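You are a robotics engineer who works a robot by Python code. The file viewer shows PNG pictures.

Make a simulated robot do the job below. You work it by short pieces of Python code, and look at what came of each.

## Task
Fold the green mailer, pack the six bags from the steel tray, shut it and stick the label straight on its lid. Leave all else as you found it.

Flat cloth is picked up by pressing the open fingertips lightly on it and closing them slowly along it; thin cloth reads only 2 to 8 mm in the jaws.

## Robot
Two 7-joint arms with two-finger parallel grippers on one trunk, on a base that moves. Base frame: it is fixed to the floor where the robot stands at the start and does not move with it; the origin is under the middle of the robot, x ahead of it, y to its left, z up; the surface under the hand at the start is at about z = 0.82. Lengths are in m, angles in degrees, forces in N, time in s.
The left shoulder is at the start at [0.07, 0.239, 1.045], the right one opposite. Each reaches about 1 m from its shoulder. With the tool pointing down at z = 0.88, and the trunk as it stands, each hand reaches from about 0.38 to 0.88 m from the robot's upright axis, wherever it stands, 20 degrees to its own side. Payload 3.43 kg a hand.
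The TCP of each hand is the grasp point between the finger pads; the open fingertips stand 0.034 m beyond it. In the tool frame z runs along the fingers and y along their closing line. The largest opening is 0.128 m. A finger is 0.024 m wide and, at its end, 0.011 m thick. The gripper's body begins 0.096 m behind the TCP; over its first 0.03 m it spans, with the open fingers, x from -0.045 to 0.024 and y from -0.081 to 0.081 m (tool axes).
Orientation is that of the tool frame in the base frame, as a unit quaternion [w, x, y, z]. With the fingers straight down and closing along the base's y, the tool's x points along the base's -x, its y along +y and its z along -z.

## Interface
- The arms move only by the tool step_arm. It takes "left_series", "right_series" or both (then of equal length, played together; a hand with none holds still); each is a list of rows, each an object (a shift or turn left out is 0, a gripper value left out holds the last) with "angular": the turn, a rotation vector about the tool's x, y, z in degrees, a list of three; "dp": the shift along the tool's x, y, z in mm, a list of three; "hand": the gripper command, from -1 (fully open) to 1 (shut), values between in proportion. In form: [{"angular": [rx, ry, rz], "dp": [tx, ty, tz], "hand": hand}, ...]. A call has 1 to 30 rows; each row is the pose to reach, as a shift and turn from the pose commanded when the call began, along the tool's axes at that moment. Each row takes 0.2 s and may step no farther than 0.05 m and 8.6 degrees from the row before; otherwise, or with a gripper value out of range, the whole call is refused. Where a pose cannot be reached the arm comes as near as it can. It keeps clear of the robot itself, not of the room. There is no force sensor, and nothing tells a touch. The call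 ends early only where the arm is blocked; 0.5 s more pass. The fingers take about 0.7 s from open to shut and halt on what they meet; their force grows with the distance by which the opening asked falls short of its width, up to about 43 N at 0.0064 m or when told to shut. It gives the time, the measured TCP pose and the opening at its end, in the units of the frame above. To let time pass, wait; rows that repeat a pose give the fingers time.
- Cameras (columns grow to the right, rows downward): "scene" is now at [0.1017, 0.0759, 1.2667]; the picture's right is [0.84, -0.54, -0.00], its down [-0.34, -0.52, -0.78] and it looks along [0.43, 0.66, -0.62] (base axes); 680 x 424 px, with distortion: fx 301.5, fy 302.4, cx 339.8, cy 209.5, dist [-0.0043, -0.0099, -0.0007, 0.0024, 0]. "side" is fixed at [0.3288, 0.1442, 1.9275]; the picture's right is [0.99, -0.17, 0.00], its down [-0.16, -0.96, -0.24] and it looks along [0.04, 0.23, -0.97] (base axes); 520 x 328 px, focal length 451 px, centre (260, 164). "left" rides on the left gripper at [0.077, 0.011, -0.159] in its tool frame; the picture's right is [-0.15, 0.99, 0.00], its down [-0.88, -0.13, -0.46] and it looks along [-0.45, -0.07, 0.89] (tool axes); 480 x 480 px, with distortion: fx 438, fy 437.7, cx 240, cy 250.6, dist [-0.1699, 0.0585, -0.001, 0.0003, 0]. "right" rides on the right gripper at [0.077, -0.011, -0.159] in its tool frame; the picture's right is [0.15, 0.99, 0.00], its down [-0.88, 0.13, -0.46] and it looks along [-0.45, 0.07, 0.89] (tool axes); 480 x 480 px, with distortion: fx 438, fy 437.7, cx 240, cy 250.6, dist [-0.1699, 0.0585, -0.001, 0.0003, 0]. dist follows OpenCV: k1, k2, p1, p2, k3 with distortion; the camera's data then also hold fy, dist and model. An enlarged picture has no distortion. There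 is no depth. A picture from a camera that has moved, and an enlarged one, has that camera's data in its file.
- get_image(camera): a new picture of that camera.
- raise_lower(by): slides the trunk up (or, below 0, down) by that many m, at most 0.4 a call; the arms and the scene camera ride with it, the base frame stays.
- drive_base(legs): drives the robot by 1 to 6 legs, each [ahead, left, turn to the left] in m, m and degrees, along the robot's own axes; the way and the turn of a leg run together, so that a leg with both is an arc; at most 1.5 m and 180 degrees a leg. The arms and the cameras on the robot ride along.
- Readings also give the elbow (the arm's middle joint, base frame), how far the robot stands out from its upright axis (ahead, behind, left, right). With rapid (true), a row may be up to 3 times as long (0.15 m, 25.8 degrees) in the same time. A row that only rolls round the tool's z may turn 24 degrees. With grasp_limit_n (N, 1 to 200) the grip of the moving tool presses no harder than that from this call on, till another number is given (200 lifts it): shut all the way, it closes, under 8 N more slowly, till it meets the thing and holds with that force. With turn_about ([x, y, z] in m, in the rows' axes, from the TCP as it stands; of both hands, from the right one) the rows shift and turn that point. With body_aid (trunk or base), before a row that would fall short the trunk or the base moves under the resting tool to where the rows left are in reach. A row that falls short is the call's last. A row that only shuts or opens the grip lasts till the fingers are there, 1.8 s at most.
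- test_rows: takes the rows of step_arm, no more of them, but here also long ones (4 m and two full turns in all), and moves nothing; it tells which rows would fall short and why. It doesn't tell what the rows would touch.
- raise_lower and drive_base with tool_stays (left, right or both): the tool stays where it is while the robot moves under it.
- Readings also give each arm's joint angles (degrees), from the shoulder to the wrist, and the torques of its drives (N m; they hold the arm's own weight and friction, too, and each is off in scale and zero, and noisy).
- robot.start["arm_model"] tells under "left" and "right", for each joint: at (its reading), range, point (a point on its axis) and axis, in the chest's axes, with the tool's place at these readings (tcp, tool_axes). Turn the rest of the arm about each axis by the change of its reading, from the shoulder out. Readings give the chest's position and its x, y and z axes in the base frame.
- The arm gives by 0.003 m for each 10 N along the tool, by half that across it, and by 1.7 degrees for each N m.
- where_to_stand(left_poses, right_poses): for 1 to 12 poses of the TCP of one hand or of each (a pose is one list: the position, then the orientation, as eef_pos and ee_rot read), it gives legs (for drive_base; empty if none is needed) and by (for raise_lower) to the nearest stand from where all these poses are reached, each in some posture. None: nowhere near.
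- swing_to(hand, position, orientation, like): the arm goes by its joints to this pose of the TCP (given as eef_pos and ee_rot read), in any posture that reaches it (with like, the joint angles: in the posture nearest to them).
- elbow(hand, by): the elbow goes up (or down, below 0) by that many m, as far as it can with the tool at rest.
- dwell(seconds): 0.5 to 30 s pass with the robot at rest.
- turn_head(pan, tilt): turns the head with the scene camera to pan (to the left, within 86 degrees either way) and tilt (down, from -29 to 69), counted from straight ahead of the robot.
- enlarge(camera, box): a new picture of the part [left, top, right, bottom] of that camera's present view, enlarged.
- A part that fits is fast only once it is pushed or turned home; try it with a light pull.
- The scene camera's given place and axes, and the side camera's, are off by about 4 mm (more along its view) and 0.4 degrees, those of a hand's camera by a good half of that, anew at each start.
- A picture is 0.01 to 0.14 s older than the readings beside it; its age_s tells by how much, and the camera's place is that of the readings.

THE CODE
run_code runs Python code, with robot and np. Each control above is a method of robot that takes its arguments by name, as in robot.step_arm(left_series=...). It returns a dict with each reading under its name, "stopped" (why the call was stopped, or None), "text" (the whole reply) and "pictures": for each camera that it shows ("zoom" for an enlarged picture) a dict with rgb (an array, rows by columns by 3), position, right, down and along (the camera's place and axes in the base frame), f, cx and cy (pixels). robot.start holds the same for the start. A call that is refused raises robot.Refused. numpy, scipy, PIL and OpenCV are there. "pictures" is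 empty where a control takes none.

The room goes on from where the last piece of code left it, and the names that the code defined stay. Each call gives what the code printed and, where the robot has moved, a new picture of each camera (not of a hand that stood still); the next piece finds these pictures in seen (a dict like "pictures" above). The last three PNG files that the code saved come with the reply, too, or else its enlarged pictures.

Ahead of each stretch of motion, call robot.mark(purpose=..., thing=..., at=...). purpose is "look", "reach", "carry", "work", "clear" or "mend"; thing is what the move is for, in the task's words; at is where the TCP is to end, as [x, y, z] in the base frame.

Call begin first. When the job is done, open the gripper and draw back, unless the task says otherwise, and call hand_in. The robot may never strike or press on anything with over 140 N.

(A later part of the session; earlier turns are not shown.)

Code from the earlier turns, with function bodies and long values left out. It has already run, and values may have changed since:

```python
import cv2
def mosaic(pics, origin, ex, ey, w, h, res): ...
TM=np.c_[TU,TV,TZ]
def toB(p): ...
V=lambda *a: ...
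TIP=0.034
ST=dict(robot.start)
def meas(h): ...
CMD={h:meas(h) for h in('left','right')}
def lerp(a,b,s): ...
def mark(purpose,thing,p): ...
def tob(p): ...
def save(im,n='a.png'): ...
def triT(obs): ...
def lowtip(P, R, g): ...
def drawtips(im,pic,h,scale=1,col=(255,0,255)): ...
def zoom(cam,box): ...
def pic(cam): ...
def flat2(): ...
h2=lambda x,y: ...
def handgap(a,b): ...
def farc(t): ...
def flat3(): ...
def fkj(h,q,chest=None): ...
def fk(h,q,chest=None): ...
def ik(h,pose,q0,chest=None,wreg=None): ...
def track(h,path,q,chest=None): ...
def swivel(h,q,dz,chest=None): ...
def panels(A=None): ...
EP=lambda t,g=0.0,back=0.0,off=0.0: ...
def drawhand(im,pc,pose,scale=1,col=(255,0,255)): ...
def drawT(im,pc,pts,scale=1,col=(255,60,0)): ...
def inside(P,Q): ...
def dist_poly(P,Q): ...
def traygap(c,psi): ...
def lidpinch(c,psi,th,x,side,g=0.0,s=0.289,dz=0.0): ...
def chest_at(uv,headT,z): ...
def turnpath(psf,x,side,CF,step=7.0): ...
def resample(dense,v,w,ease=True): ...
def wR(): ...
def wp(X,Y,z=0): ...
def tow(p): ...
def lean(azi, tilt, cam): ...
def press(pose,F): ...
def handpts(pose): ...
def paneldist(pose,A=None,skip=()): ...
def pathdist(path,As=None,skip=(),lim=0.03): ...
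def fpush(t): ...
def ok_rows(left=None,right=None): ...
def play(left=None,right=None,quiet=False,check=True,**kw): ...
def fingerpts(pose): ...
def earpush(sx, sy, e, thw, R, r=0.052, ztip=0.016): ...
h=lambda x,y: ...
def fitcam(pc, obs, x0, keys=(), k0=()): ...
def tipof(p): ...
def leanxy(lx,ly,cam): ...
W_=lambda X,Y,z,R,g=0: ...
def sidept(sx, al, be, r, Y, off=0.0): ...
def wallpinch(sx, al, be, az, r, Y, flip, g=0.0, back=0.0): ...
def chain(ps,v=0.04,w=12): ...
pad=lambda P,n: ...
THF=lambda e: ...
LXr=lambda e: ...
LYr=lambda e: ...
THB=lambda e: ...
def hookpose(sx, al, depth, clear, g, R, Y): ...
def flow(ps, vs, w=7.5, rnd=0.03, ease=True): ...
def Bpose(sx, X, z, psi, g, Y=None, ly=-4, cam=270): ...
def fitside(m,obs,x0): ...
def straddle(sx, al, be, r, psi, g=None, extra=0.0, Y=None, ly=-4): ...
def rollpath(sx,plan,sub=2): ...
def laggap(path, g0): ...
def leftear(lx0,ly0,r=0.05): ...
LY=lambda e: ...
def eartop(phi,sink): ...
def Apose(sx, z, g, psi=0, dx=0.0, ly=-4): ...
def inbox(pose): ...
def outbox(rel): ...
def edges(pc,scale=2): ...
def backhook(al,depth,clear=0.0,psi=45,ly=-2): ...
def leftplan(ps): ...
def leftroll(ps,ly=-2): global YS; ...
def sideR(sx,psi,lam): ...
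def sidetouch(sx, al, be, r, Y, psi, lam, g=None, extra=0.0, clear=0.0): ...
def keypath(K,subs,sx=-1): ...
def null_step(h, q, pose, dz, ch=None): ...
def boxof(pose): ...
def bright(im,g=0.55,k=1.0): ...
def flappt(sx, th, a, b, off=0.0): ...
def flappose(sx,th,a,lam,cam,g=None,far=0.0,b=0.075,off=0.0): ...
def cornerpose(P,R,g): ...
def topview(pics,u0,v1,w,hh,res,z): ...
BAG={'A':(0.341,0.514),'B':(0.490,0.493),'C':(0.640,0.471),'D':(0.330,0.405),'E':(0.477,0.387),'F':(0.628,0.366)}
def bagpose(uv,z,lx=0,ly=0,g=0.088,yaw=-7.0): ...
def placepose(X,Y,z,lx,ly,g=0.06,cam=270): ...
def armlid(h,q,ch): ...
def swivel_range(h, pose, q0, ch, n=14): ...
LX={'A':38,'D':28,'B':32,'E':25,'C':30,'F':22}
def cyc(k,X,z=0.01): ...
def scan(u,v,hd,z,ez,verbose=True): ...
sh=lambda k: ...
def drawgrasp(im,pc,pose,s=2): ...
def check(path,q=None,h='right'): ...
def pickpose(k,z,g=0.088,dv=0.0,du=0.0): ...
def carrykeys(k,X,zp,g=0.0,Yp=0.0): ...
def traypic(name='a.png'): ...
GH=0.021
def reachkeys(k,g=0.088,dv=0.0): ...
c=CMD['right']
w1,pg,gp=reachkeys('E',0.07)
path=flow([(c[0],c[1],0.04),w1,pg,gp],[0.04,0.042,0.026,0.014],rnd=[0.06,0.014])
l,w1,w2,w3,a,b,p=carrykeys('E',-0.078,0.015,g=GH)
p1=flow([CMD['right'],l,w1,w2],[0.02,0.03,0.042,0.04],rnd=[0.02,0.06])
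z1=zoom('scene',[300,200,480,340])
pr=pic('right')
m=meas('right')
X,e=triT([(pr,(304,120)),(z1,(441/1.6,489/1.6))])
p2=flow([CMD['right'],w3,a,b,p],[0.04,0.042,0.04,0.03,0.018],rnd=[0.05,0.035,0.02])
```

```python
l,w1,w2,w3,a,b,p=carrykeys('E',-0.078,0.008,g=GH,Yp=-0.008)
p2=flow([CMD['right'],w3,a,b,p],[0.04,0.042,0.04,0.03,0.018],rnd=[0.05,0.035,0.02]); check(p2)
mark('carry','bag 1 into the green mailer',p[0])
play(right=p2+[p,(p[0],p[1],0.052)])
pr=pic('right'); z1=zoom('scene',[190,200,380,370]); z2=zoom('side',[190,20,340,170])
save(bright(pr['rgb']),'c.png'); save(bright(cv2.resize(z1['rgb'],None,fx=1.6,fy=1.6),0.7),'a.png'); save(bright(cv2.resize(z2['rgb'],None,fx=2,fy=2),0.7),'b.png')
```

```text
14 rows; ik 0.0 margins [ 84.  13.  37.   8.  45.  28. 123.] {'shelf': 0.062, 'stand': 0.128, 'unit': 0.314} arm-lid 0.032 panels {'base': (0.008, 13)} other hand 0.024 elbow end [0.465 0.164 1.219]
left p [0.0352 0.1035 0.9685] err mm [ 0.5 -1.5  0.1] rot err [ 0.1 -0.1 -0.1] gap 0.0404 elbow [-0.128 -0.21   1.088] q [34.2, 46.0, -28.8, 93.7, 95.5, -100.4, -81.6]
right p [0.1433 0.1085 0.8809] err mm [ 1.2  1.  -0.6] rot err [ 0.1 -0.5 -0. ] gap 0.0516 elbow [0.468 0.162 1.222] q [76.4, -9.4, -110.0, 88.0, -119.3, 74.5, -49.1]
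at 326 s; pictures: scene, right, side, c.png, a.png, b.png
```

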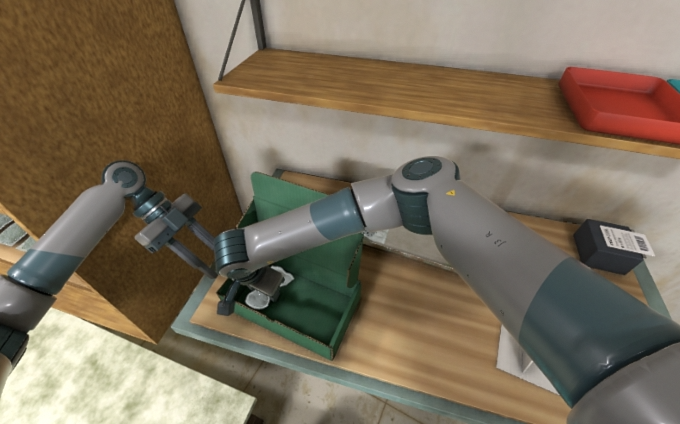

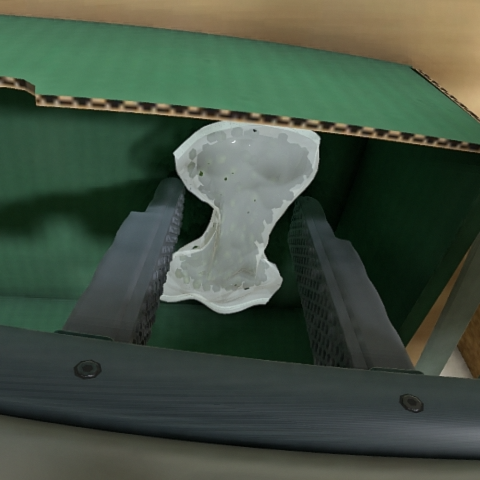

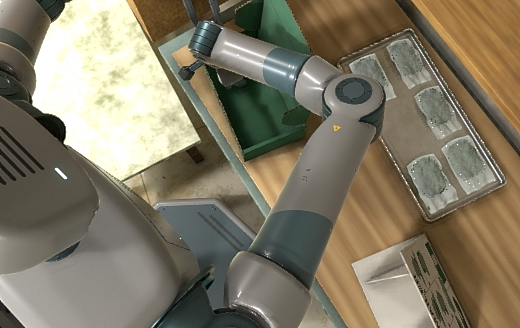

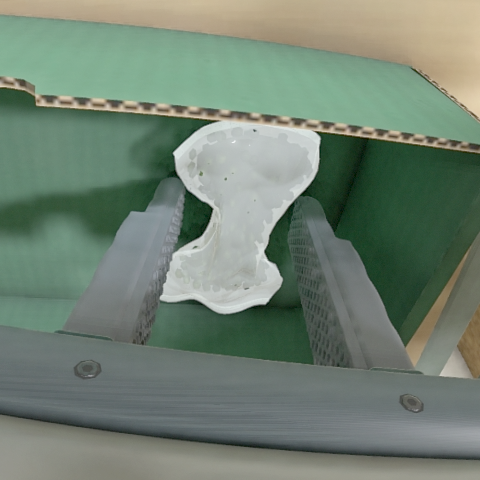

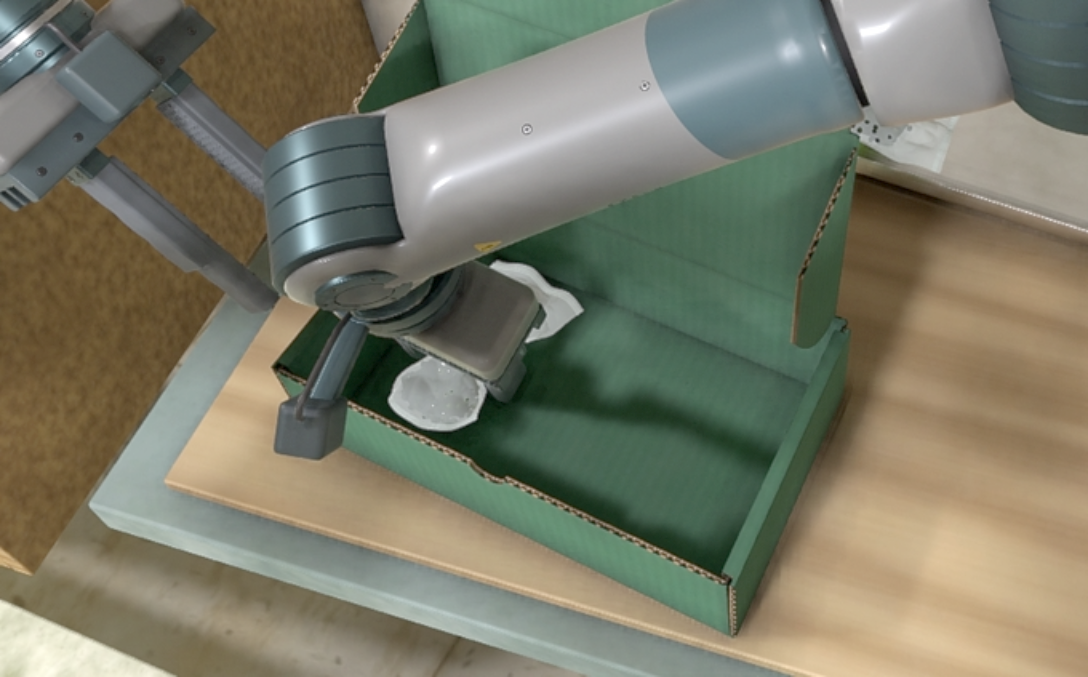

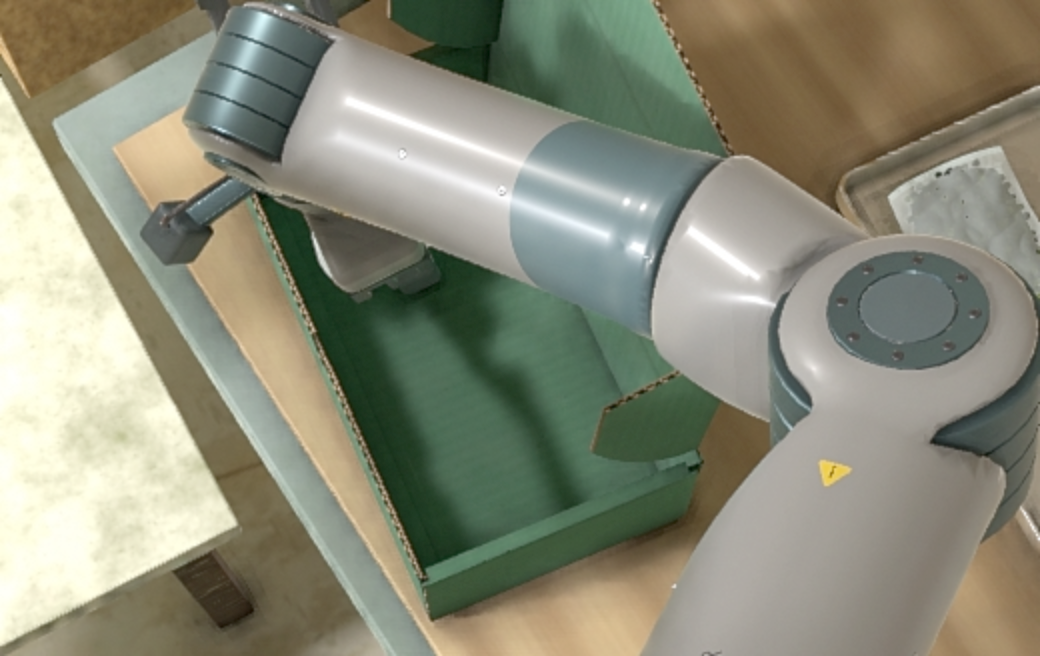

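```python
GH=0.027
def goback(k,g=0.088,dv=0.002):
    c=CMD['right']; t=tipof(c); g0=c[2]
    a=W_(t[0]+0.006,-0.028,0.11,leanxy(5 if t[0]<-0.05 else 2,-12,270),g0)
    w3=W_(0.15 if t[0]<0.05 else 0.165,-0.05,0.115,leanxy(3,-4,254),0.06); w2=W_(0.235,0.04,0.115,leanxy(8,0,226),0.075)
    w1,pg,gp=reachkeys(k,g,dv)
    path=flow([c,a,w3,w2,w1,pg,gp],[0.028,0.04,0.045,0.045,0.042,0.026,0.014],w=8.2,rnd=[0.03,0.05,0.06,0.06,0.014])
    return path,gp
path,gp=goback('F'); q=check(path)
for x in path[:6]: print(tipof(x).round(3))
for x in path[-5:]: print((x[0]+x[1]@V(0,0,TIP)).round(3),round(x[2],3))
```

```text
23 rows; ik 0.0 margins [ 86.  13.  38.  10.  46.  29. 123.] {'shelf': 0.03, 'stand': 0.051, 'unit': 0.316} arm-lid 0.037 panels {'dL': (0.018, 9)} other hand 0.034 elbow end [0.934 0.122 1.224]
[-0.077 -0.011  0.028]
[-0.075 -0.017  0.059]
[-0.072 -0.024  0.095]
[-0.044 -0.031  0.116]
[-0.005 -0.035  0.116]
[ 0.036 -0.039  0.117]
[0.598 0.338 0.893] 0.088
[0.619 0.356 0.884] 0.088
[0.631 0.368 0.87 ] 0.088
[0.629 0.368 0.848] 0.088
[0.628 0.368 0.841] 0.088
at 326 s; pictures: none, as the robot has not moved
```

```python
def goback(k,g=0.088,dv=0.002):
    c=CMD['right']; t=tipof(c); g0=c[2]
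    a=W_(t[0]+0.006,-0.028,0.11,leanxy(5 if t[0]<-0.05 else 2,-12,270),g0)
    w3=W_(0.15 if t[0]<0.05 else 0.165,-0.055,0.115,leanxy(3,-4,254),0.06); w2=W_(0.238,0.04,0.115,leanxy(8,0,226),0.075)
    w1,pg,gp=reachkeys(k,g,dv)
    path=flow([c,a,w3,w2,w1,pg,gp],[0.028,0.04,0.045,0.045,0.042,0.019,0.013],w=8.2,rnd=[0.03,0.05,0.06,0.06,0.012])
    return path,gp
def pick(n,path,gp):
    mark('clear','bag %d in the green mailer'%(n-1),path[3][0]) if False else None
    mark('reach','bag %d in the steel tray'%n,gp[0])
    play(right=path+[(gp[0],gp[1],GH)],grasp_limit_n=8)
    z1=zoom('scene',[190,200,380,370]); save(bright(cv2.resize(z1['rgb'],None,fx=1.5,fy=1.5),0.7),'a.png'); return z1
path,gp=goback('F'); q=check(path)
z1=pick(2,path[:-1]+[gp,gp],gp)
```

```text
24 rows; ik 0.0 margins [ 86.  13.  38.   9.  46.  29. 123.] {'shelf': 0.03, 'stand': 0.051, 'unit': 0.316} arm-lid 0.037 panels {} other hand 0.034 elbow end [0.934 0.122 1.224]
left p [0.0368 0.1037 0.9687] err mm [ 2.1 -1.3  0.3] rot err [-0.1  0.1  0.1] gap 0.0404 elbow [-0.131 -0.215  1.088] q [34.1, 46.0, -28.7, 93.5, 95.5, -100.4, -81.9]
right p [0.6409 0.366  0.8738] err mm [ 0.3 -0.5  1.3] rot err [ 0.1 -0.   0.1] gap 0.0268 elbow [0.937 0.118 1.221] q [66.0, 57.1, -90.5, 87.1, -86.6, 51.7, -43.8]
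at 337 s; pictures: scene, right, side, a.png
```

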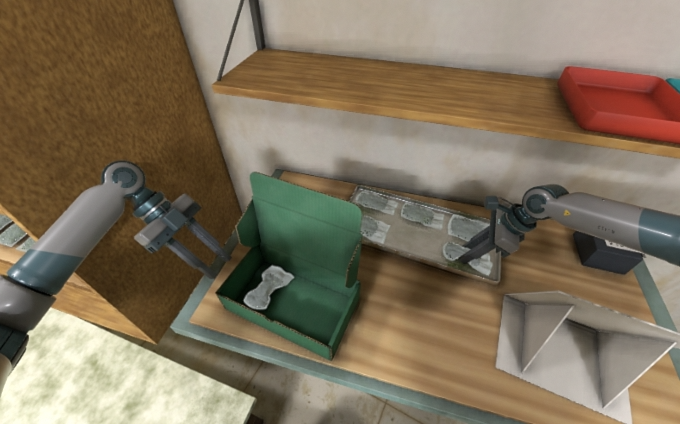

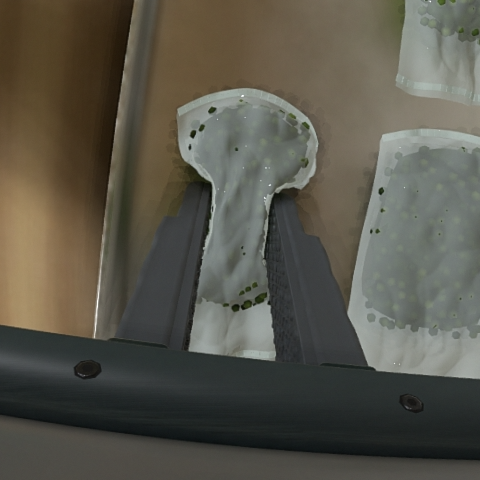

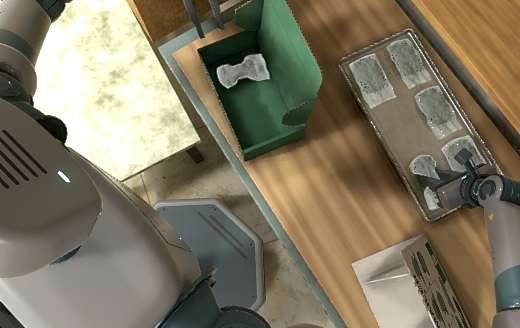

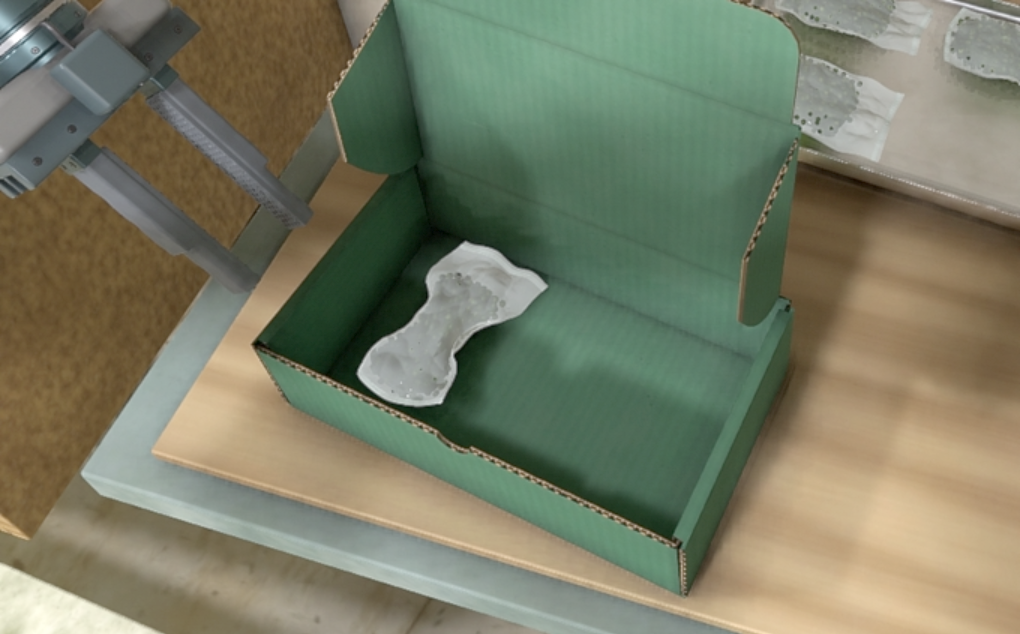

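```python
def boxview(z=0.012,name='b.png'):
    z2=zoom('side',[190,20,330,165]); R=TM@wR()
    im=bright(mosaic([z2],toB(wp(-0.17,0.11,z)),R[:,0],R[:,1],0.34,0.22,0.0004),0.7)
    f=lambda X,Y:(int((X+0.17)/0.0004),int((0.11-Y)/0.0004))
    cv2.rectangle(im,f(-0.1375,0.0775),f(0.1375,-0.0775),(255,255,0),1); cv2.rectangle(im,f(-0.125,0.0775),f(0.125,-0.066),(255,60,0),1); save(im,name)
boxview()
def carry(n,k,X,zp,Yp=-0.006,go=True):
    c=CMD['right']; l,w1,w2,w3,a,b,p=carrykeys(k,X,zp,g=GH,Yp=Yp)
    lo=lambda x,d:(x[0]-V(0,0,d),x[1],x[2]); w2,w3,a=lo(w2,0.008),lo(w3,0.012),lo(a,0.008)
    path=flow([c,l,w1,w2,w3,a,b,p],[0.018,0.03,0.044,0.044,0.044,0.038,0.028,0.018],w=8.2,rnd=[0.02,0.06,0.06,0.05,0.035,0.02]); check(path)
    assert max(abs(x[2]-GH) for x in path)<1e-6
    if go:
        mark('carry','bag %d into the green mailer'%n,p[0])
        play(right=path+[p,(p[0],p[1],0.054)])
        z1=zoom('scene',[190,200,380,370]); save(bright(cv2.resize(z1['rgb'],None,fx=1.5,fy=1.5),0.7),'a.png')
carry(2,'F',0.0,0.008,go=False)
```

```text
22 rows; ik 0.0 margins [ 84.  18.  36.   9.  49.  27. 124.] {'shelf': 0.031, 'stand': 0.053, 'unit': 0.376} arm-lid 0.033 panels {'base': (0.008, 21)} other hand 0.066 elbow end [0.495 0.179 1.223]
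at 341 s; pictures: b.png
```

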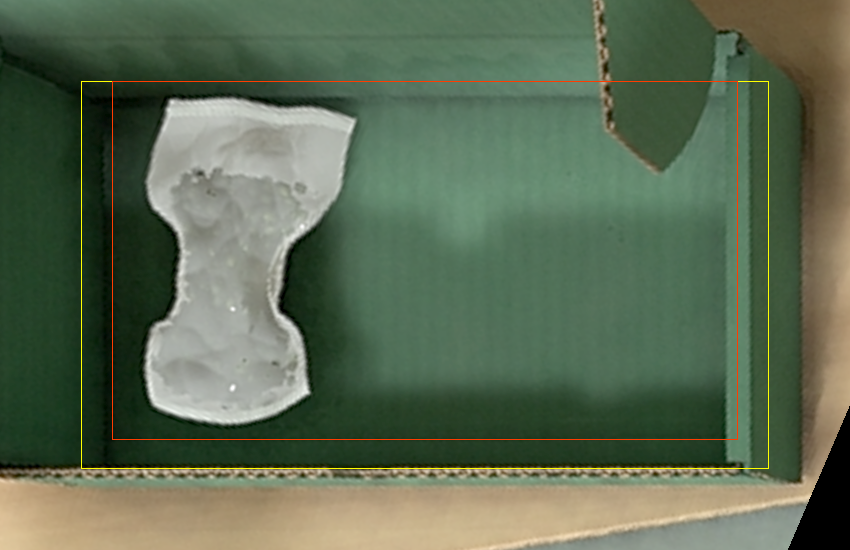

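```python
carry(2,'F',0.003,0.008)
pr=pic('right'); save(bright(pr['rgb'],0.7),'c.png')
path,gp=goback('D'); q=check(path)
```

```text
22 rows; ik 0.0 margins [ 84.  18.  35.   9.  48.  27. 125.] {'shelf': 0.031, 'stand': 0.053, 'unit': 0.379} arm-lid 0.033 panels {'base': (0.008, 21)} other hand 0.069 elbow end [0.498 0.18  1.223]
left p [0.0356 0.1034 0.968 ] err mm [ 0.9 -1.6 -0.4] rot err [ 0.1 -0.1  0. ] gap 0.0404 elbow [-0.13  -0.211  1.088] q [34.2, 46.0, -28.7, 93.7, 95.6, -100.5, -81.5]
right p [0.2176 0.0974 0.8791] err mm [-0.2  0.3  0.3] rot err [ 0.  -0.2 -0. ] gap 0.0538 elbow [0.495 0.176 1.226] q [77.8, -4.8, -111.7, 97.0, -115.5, 80.4, -46.6]
22 rows; ik 0.0 margins [ 85.  18.  36.  10.  49.  29. 125.] {'shelf': 0.031, 'stand': 0.046, 'unit': 0.38} arm-lid 0.039 panels {} other hand 0.077 elbow end [0.717 0.197 1.171]
at 348 s; pictures: scene, right, side, a.png, c.png
```

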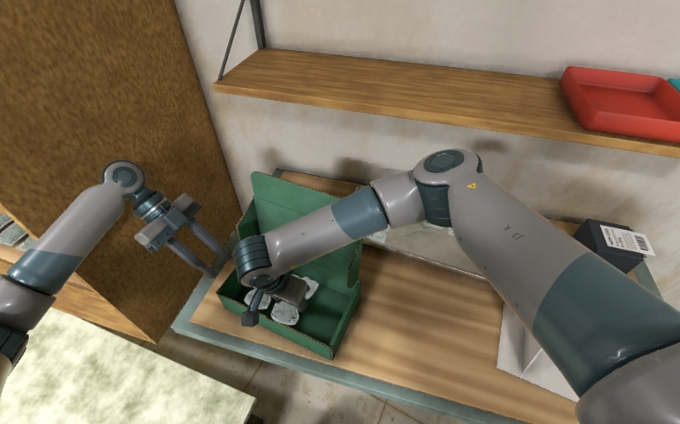

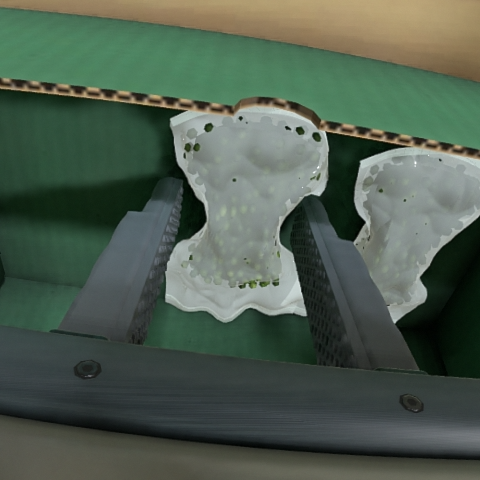

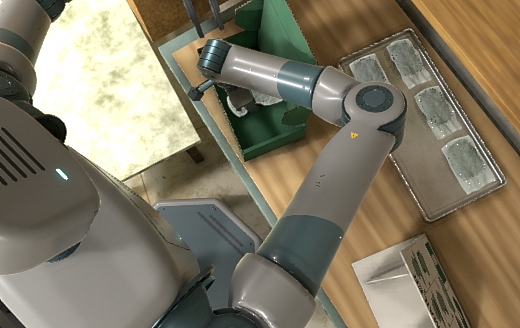

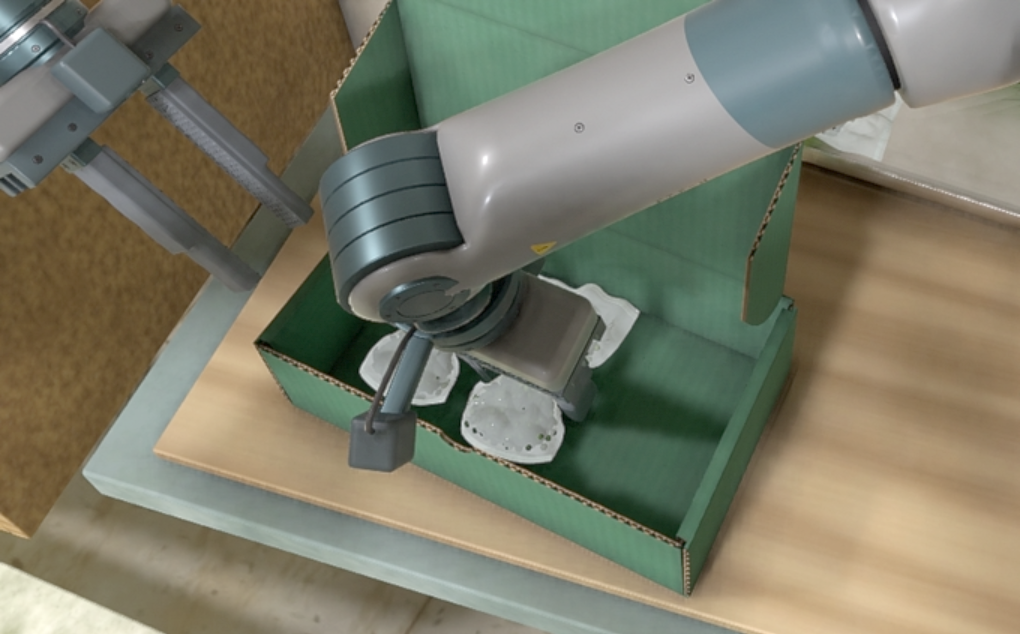

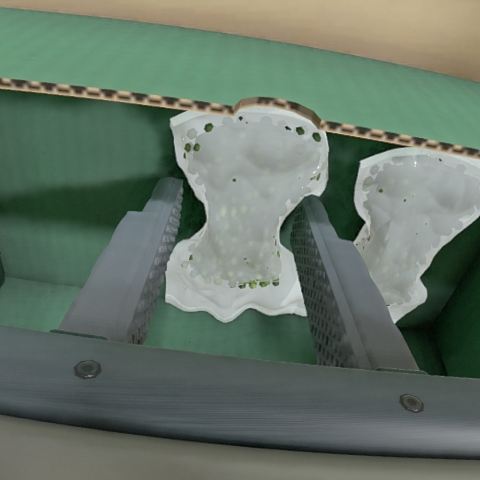

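```python
z1=pick(3,path+[gp],gp); boxview(); carry(3,'D',0.082,0.008,go=False)
```

```text
left p [0.0359 0.1034 0.9681] err mm [ 1.1 -1.6 -0.3] rot err [ 0.1 -0.1  0. ] gap 0.0404 elbow [-0.131 -0.212  1.09 ] q [34.0, 46.1, -28.7, 93.6, 95.5, -100.4, -81.9]
right p [0.3478 0.4043 0.874 ] err mm [ 2.  -0.7  1.8] rot err [ 0.1 -0.3  0.2] gap 0.027 elbow [0.724 0.196 1.172] q [66.9, 25.6, -86.6, 68.8, -93.9, 51.3, -29.7]
21 rows; ik 0.0 margins [ 84.  26.  33.   8.  44.  28. 131.] {'shelf': 0.032, 'stand': 0.05, 'unit': 0.457} arm-lid 0.05 panels {'base': (0.008, 20)} other hand 0.147 elbow end [0.554 0.202 1.226]
at 359 s; pictures: scene, right, side, a.png, b.png
```

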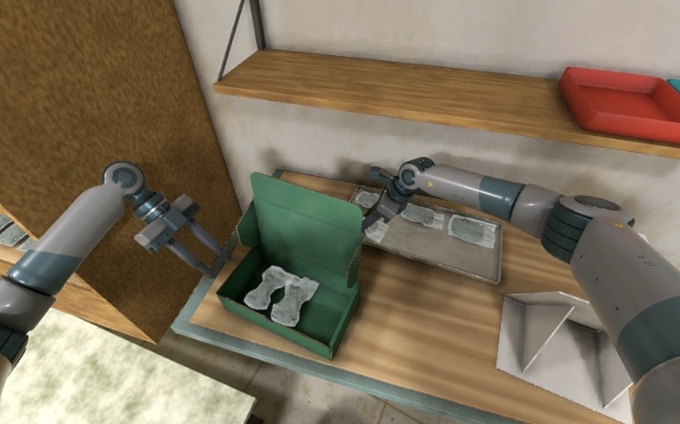

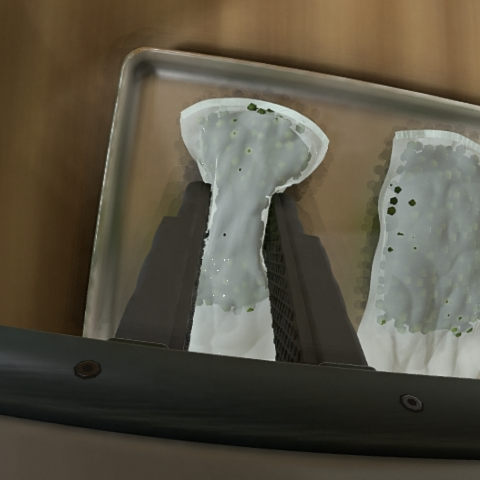

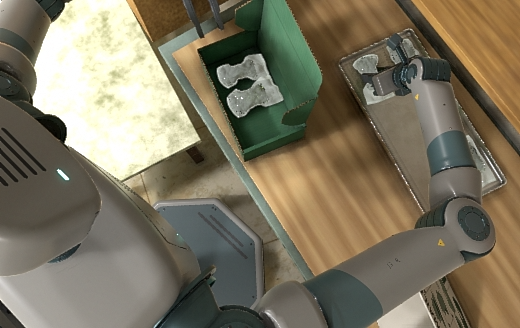

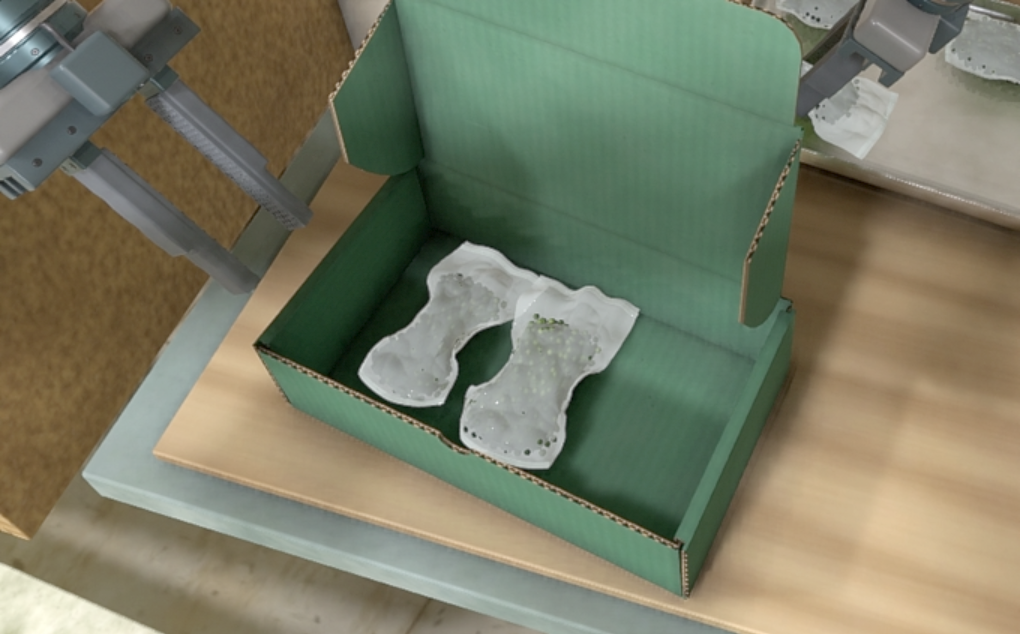

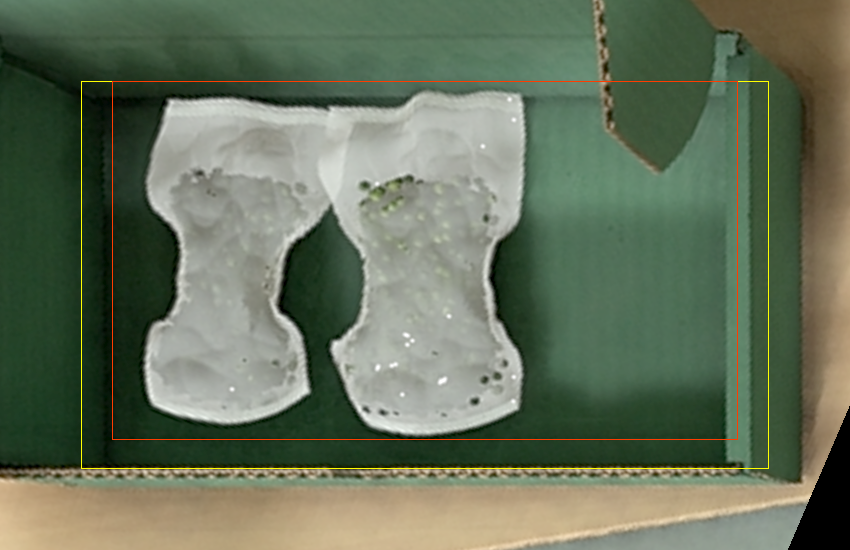

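```python
def carrykeys(k,X,zp,g=0.0,Yp=0.0):
    lx=LX[k]; u,v=BAG[k]; back=v>0.44; lr=8 if X<-0.05 else 0
    l=bagpose((u+0.004,v-0.006),0.868 if back else 0.878,lx,g=g)
    w1=lowtip(V(max(0.452,0.475+(u-0.47)*0.35),0.275,0.912),leanxy(lx*0.7,0,194),g)
    w2=W_(0.243,0.03,0.135,leanxy(5,0,228),g); w3=W_(0.145,-0.075,0.142,leanxy(2,-4,256),g)
    a=W_(X,-0.028,0.135,leanxy(max(2,lr*0.8),-12,270),g); b=W_(X,Yp-0.009,zp+0.035,leanxy(max(1,lr),-13,270),g); p=W_(X,Yp,zp,leanxy(lr,-13,270),g)
    if X>0.05: w3=W_(0.16,-0.075,0.142,leanxy(2,-4,256),g); a=W_(X-0.003,-0.04,0.135,leanxy(1,-11,270),g)
    return l,w1,w2,w3,a,b,p
carry(3,'D',0.080,0.008,Yp=-0.005)
for k in 'CBA':
    path,gp=goback(k,dv=-0.004); q=check(path)
```

```text
21 rows; ik 0.0 margins [ 84.  26.  33.   8.  44.  27. 131.] {'shelf': 0.032, 'stand': 0.05, 'unit': 0.453} arm-lid 0.049 panels {'base': (0.008, 20)} other hand 0.145 elbow end [0.555 0.202 1.224]
left p [0.0357 0.1033 0.9679] err mm [ 1.  -1.7 -0.5] rot err [-0.1 -0.2  0.1] gap 0.0404 elbow [-0.131 -0.212  1.09 ] q [34.1, 46.0, -28.8, 93.5, 95.5, -100.4, -81.8]
right p [0.2938 0.0857 0.8789] err mm [-0.1  0.1  0.1] rot err [ 0.1 -0.3 -0. ] gap 0.0536 elbow [0.555 0.199 1.227] q [77.9, 3.3, -114.1, 110.4, -119.9, 81.8, -40.5]
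24 rows; ik 0.0 margins [ 85.  26.  34.   9.  45.  28. 100.] {'shelf': 0.028, 'stand': 0.059, 'unit': 0.456} arm-lid 0.055 panels {'eFL': (0.017, 0), 'iL': (0.013, 0)} other hand 0.15 elbow end [0.877 0.152 1.198]
23 rows; ik 0.0 margins [ 86.  26.  34.   9.  45.  28. 109.] {'shelf': 0.028, 'stand': 0.052, 'unit': 0.456} arm-lid 0.055 panels {'eFL': (0.017, 0), 'iL': (0.013, 0)} other hand 0.15 elbow end [0.78  0.187 1.178]
25 rows; ik 0.0 margins [ 85.  26.  34.   9.  45.  28. 101.] {'shelf': 0.037, 'stand': 0.053, 'unit': 0.456} arm-lid 0.055 panels {'eFL': (0.017, 0), 'iL': (0.013, 0)} other hand 0.15 elbow end [0.633 0.195 1.164]
at 364 s; pictures: scene, right, side, a.png
```

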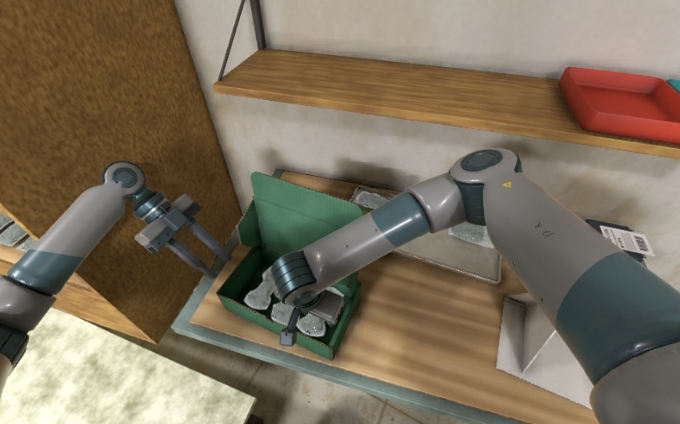

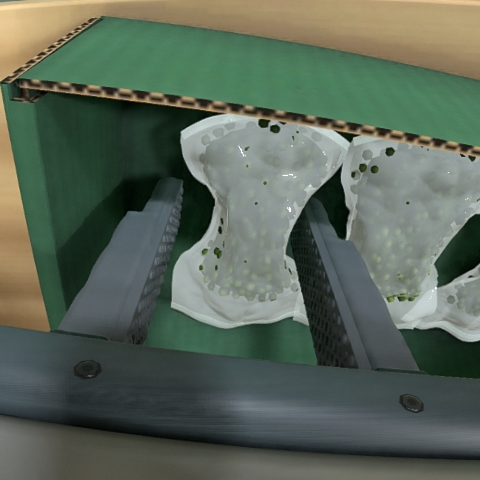

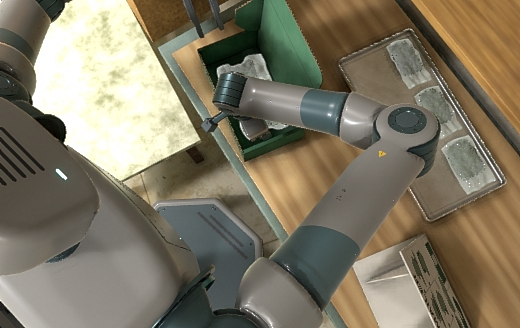

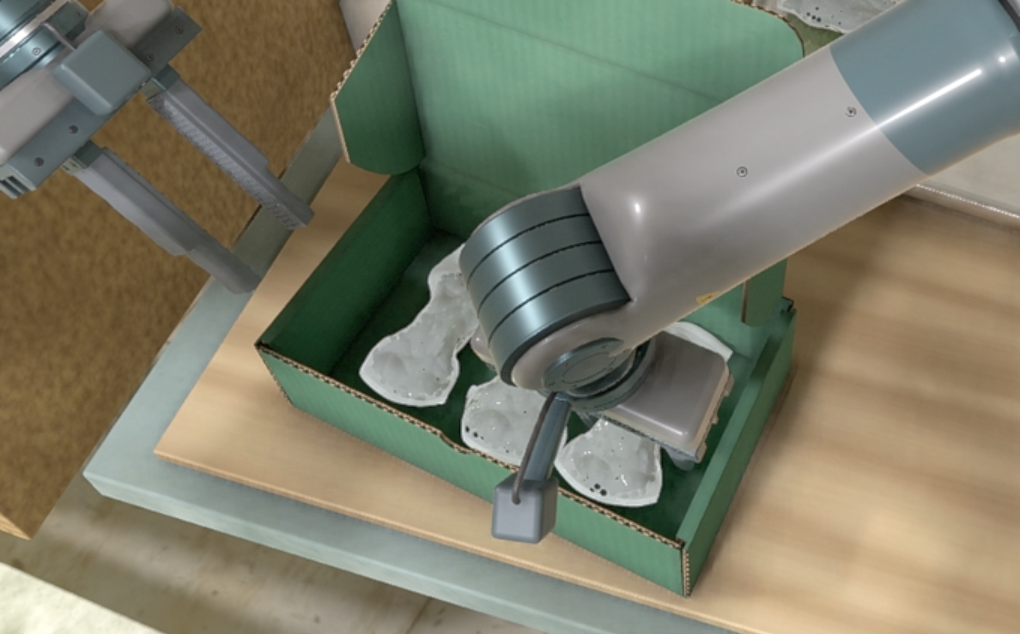

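```python
def goback(k,g=0.088,dv=0.002,stop=False):
    c=CMD['right']; t=tipof(c); g0=c[2]; rt=t[0]>0.05
    a=W_(t[0]+(0 if rt else 0.006),-0.03,0.125 if rt else 0.112,leanxy(5 if t[0]<-0.05 else 1,-12,270),g0)
    w3=W_(0.165 if rt else 0.15,-0.055,0.118,leanxy(3,-4,254),0.06); w2=W_(0.24,0.04,0.115,leanxy(7,0,226),0.075)
    w1,pg,gp=reachkeys(k,g,dv)
    w1=lowtip(V(max(0.445,0.475+(BAG[k][0]-0.47)*0.35),0.28,0.91),w1[1],g)
    if stop: return flow([c,a,w3,w2,w1,pg],[0.028,0.04,0.045,0.045,0.042,0.03],w=8.2,rnd=[0.03,0.05,0.06,0.06]),gp
    path=flow([c,a,w3,w2,w1,pg,gp],[0.028,0.04,0.045,0.045,0.042,0.019,0.013],w=8.2,rnd=[0.03,0.05,0.06,0.06,0.012])
    return path,gp
path,gp=goback('C',0.09,-0.001,stop=True); check(path)
mark('reach','bag 4 in the steel tray',gp[0]); play(right=path)
pr=pic('right'); im=drawtips(cv2.resize(pr['rgb'],None,fx=2,fy=2,interpolation=cv2.INTER_CUBIC),pr,'right',2)
drawgrasp(im,pr,gp); drawgrasp(im,pr,pickpose('B',0.8365,g=0.084,dv=-0.002)); save(im,'a.png'); boxview()
```

```text
21 rows; ik 0.0 margins [ 84.  26.  34.   9.  45.  27. 102.] {'shelf': 0.029, 'stand': 0.068, 'unit': 0.454} arm-lid 0.054 panels {'eFL': (0.018, 0), 'iL': (0.014, 0)} other hand 0.149 elbow end [0.888 0.152 1.215]
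left p [0.0365 0.103  0.9682] err mm [ 1.7 -1.9 -0.2] rot err [-0.1  0.1 -0. ] gap 0.0404 elbow [-0.134 -0.212  1.087] q [34.3, 46.1, -28.6, 93.7, 95.7, -100.6, -81.6]
right p [0.6629 0.4664 0.9055] err mm [ 1.  -1.6  2.1] rot err [ 0.2 -0.1 -0.1] gap 0.0896 elbow [0.896 0.146 1.213] q [67.4, 50.3, -84.1, 61.6, -68.4, 58.5, -68.5]
at 370 s; pictures: scene, right, side, a.png, b.png
```

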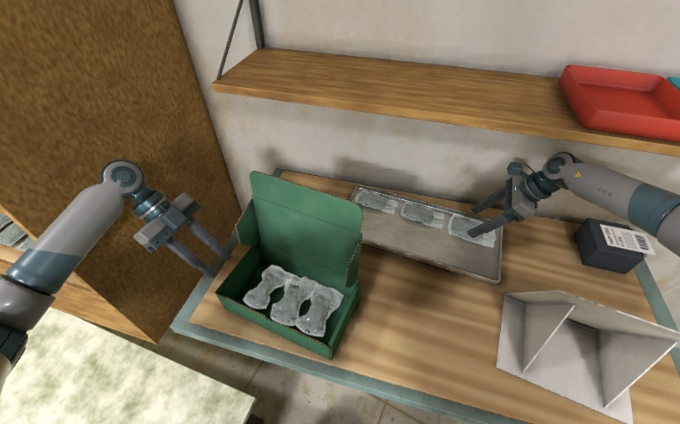

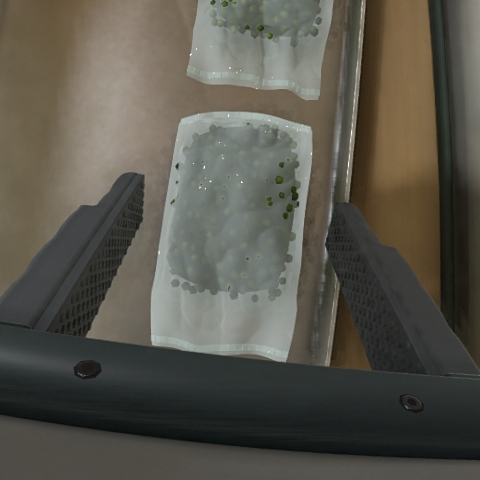

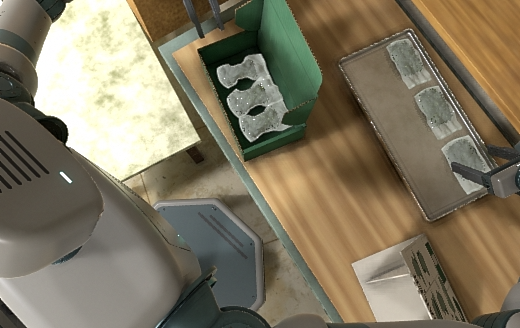

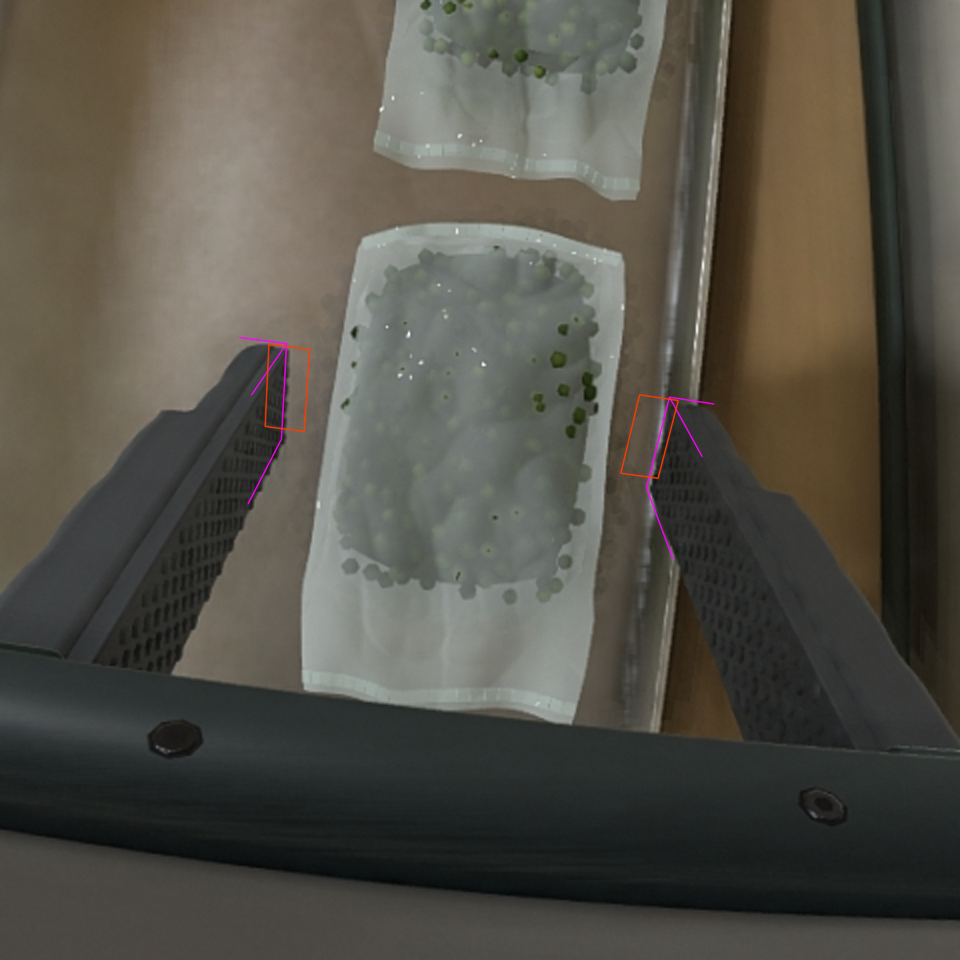

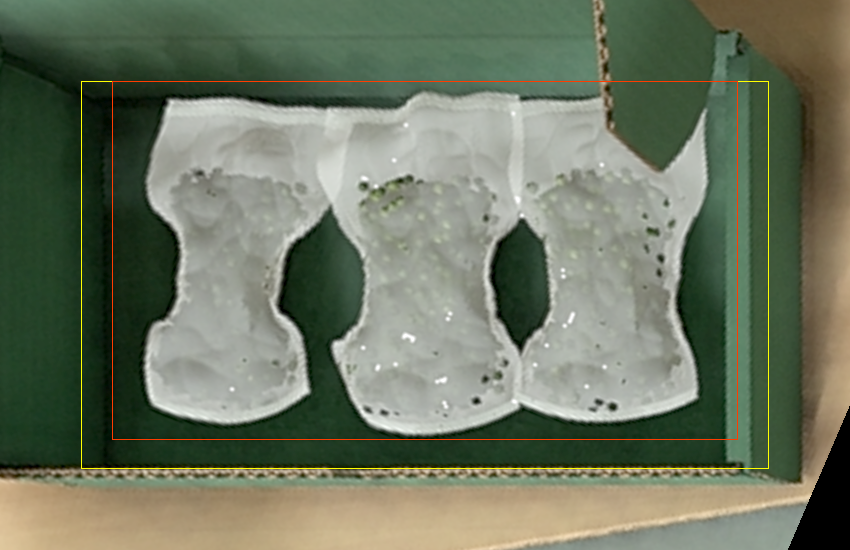

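```python
zb=zoom('scene',[235,255,350,345]); save(bright(cv2.resize(zb['rgb'],None,fx=2,fy=2,interpolation=cv2.INTER_CUBIC),0.8),'a.png')
zc=zoom('side',[205,45,305,150]); save(bright(cv2.resize(zc['rgb'],None,fx=2.5,fy=2.5,interpolation=cv2.INTER_CUBIC),0.8),'b.png')
c=CMD['right']; gp=pickpose('C',0.8365,g=0.09,dv=-0.004)
play(right=[lerp(c,gp,0.45),lerp(c,gp,0.85),gp,gp,(gp[0],gp[1],GH)],grasp_limit_n=8)
```

```text
left p [0.0363 0.103  0.9681] err mm [ 1.6 -2.  -0.3] rot err [-0.1  0.1 -0. ] gap 0.0404 elbow [-0.134 -0.212  1.087] q [34.3, 46.1, -28.6, 93.7, 95.7, -100.6, -81.6]
right p [0.657  0.4643 0.8731] err mm [ 0.2 -0.6  1.2] rot err [ 0.   0.1 -0. ] gap 0.0257 elbow [0.881 0.149 1.197] q [64.6, 48.4, -83.5, 58.8, -68.0, 56.8, -70.9]
at 376 s; pictures: scene, right, side, a.png, b.png
```

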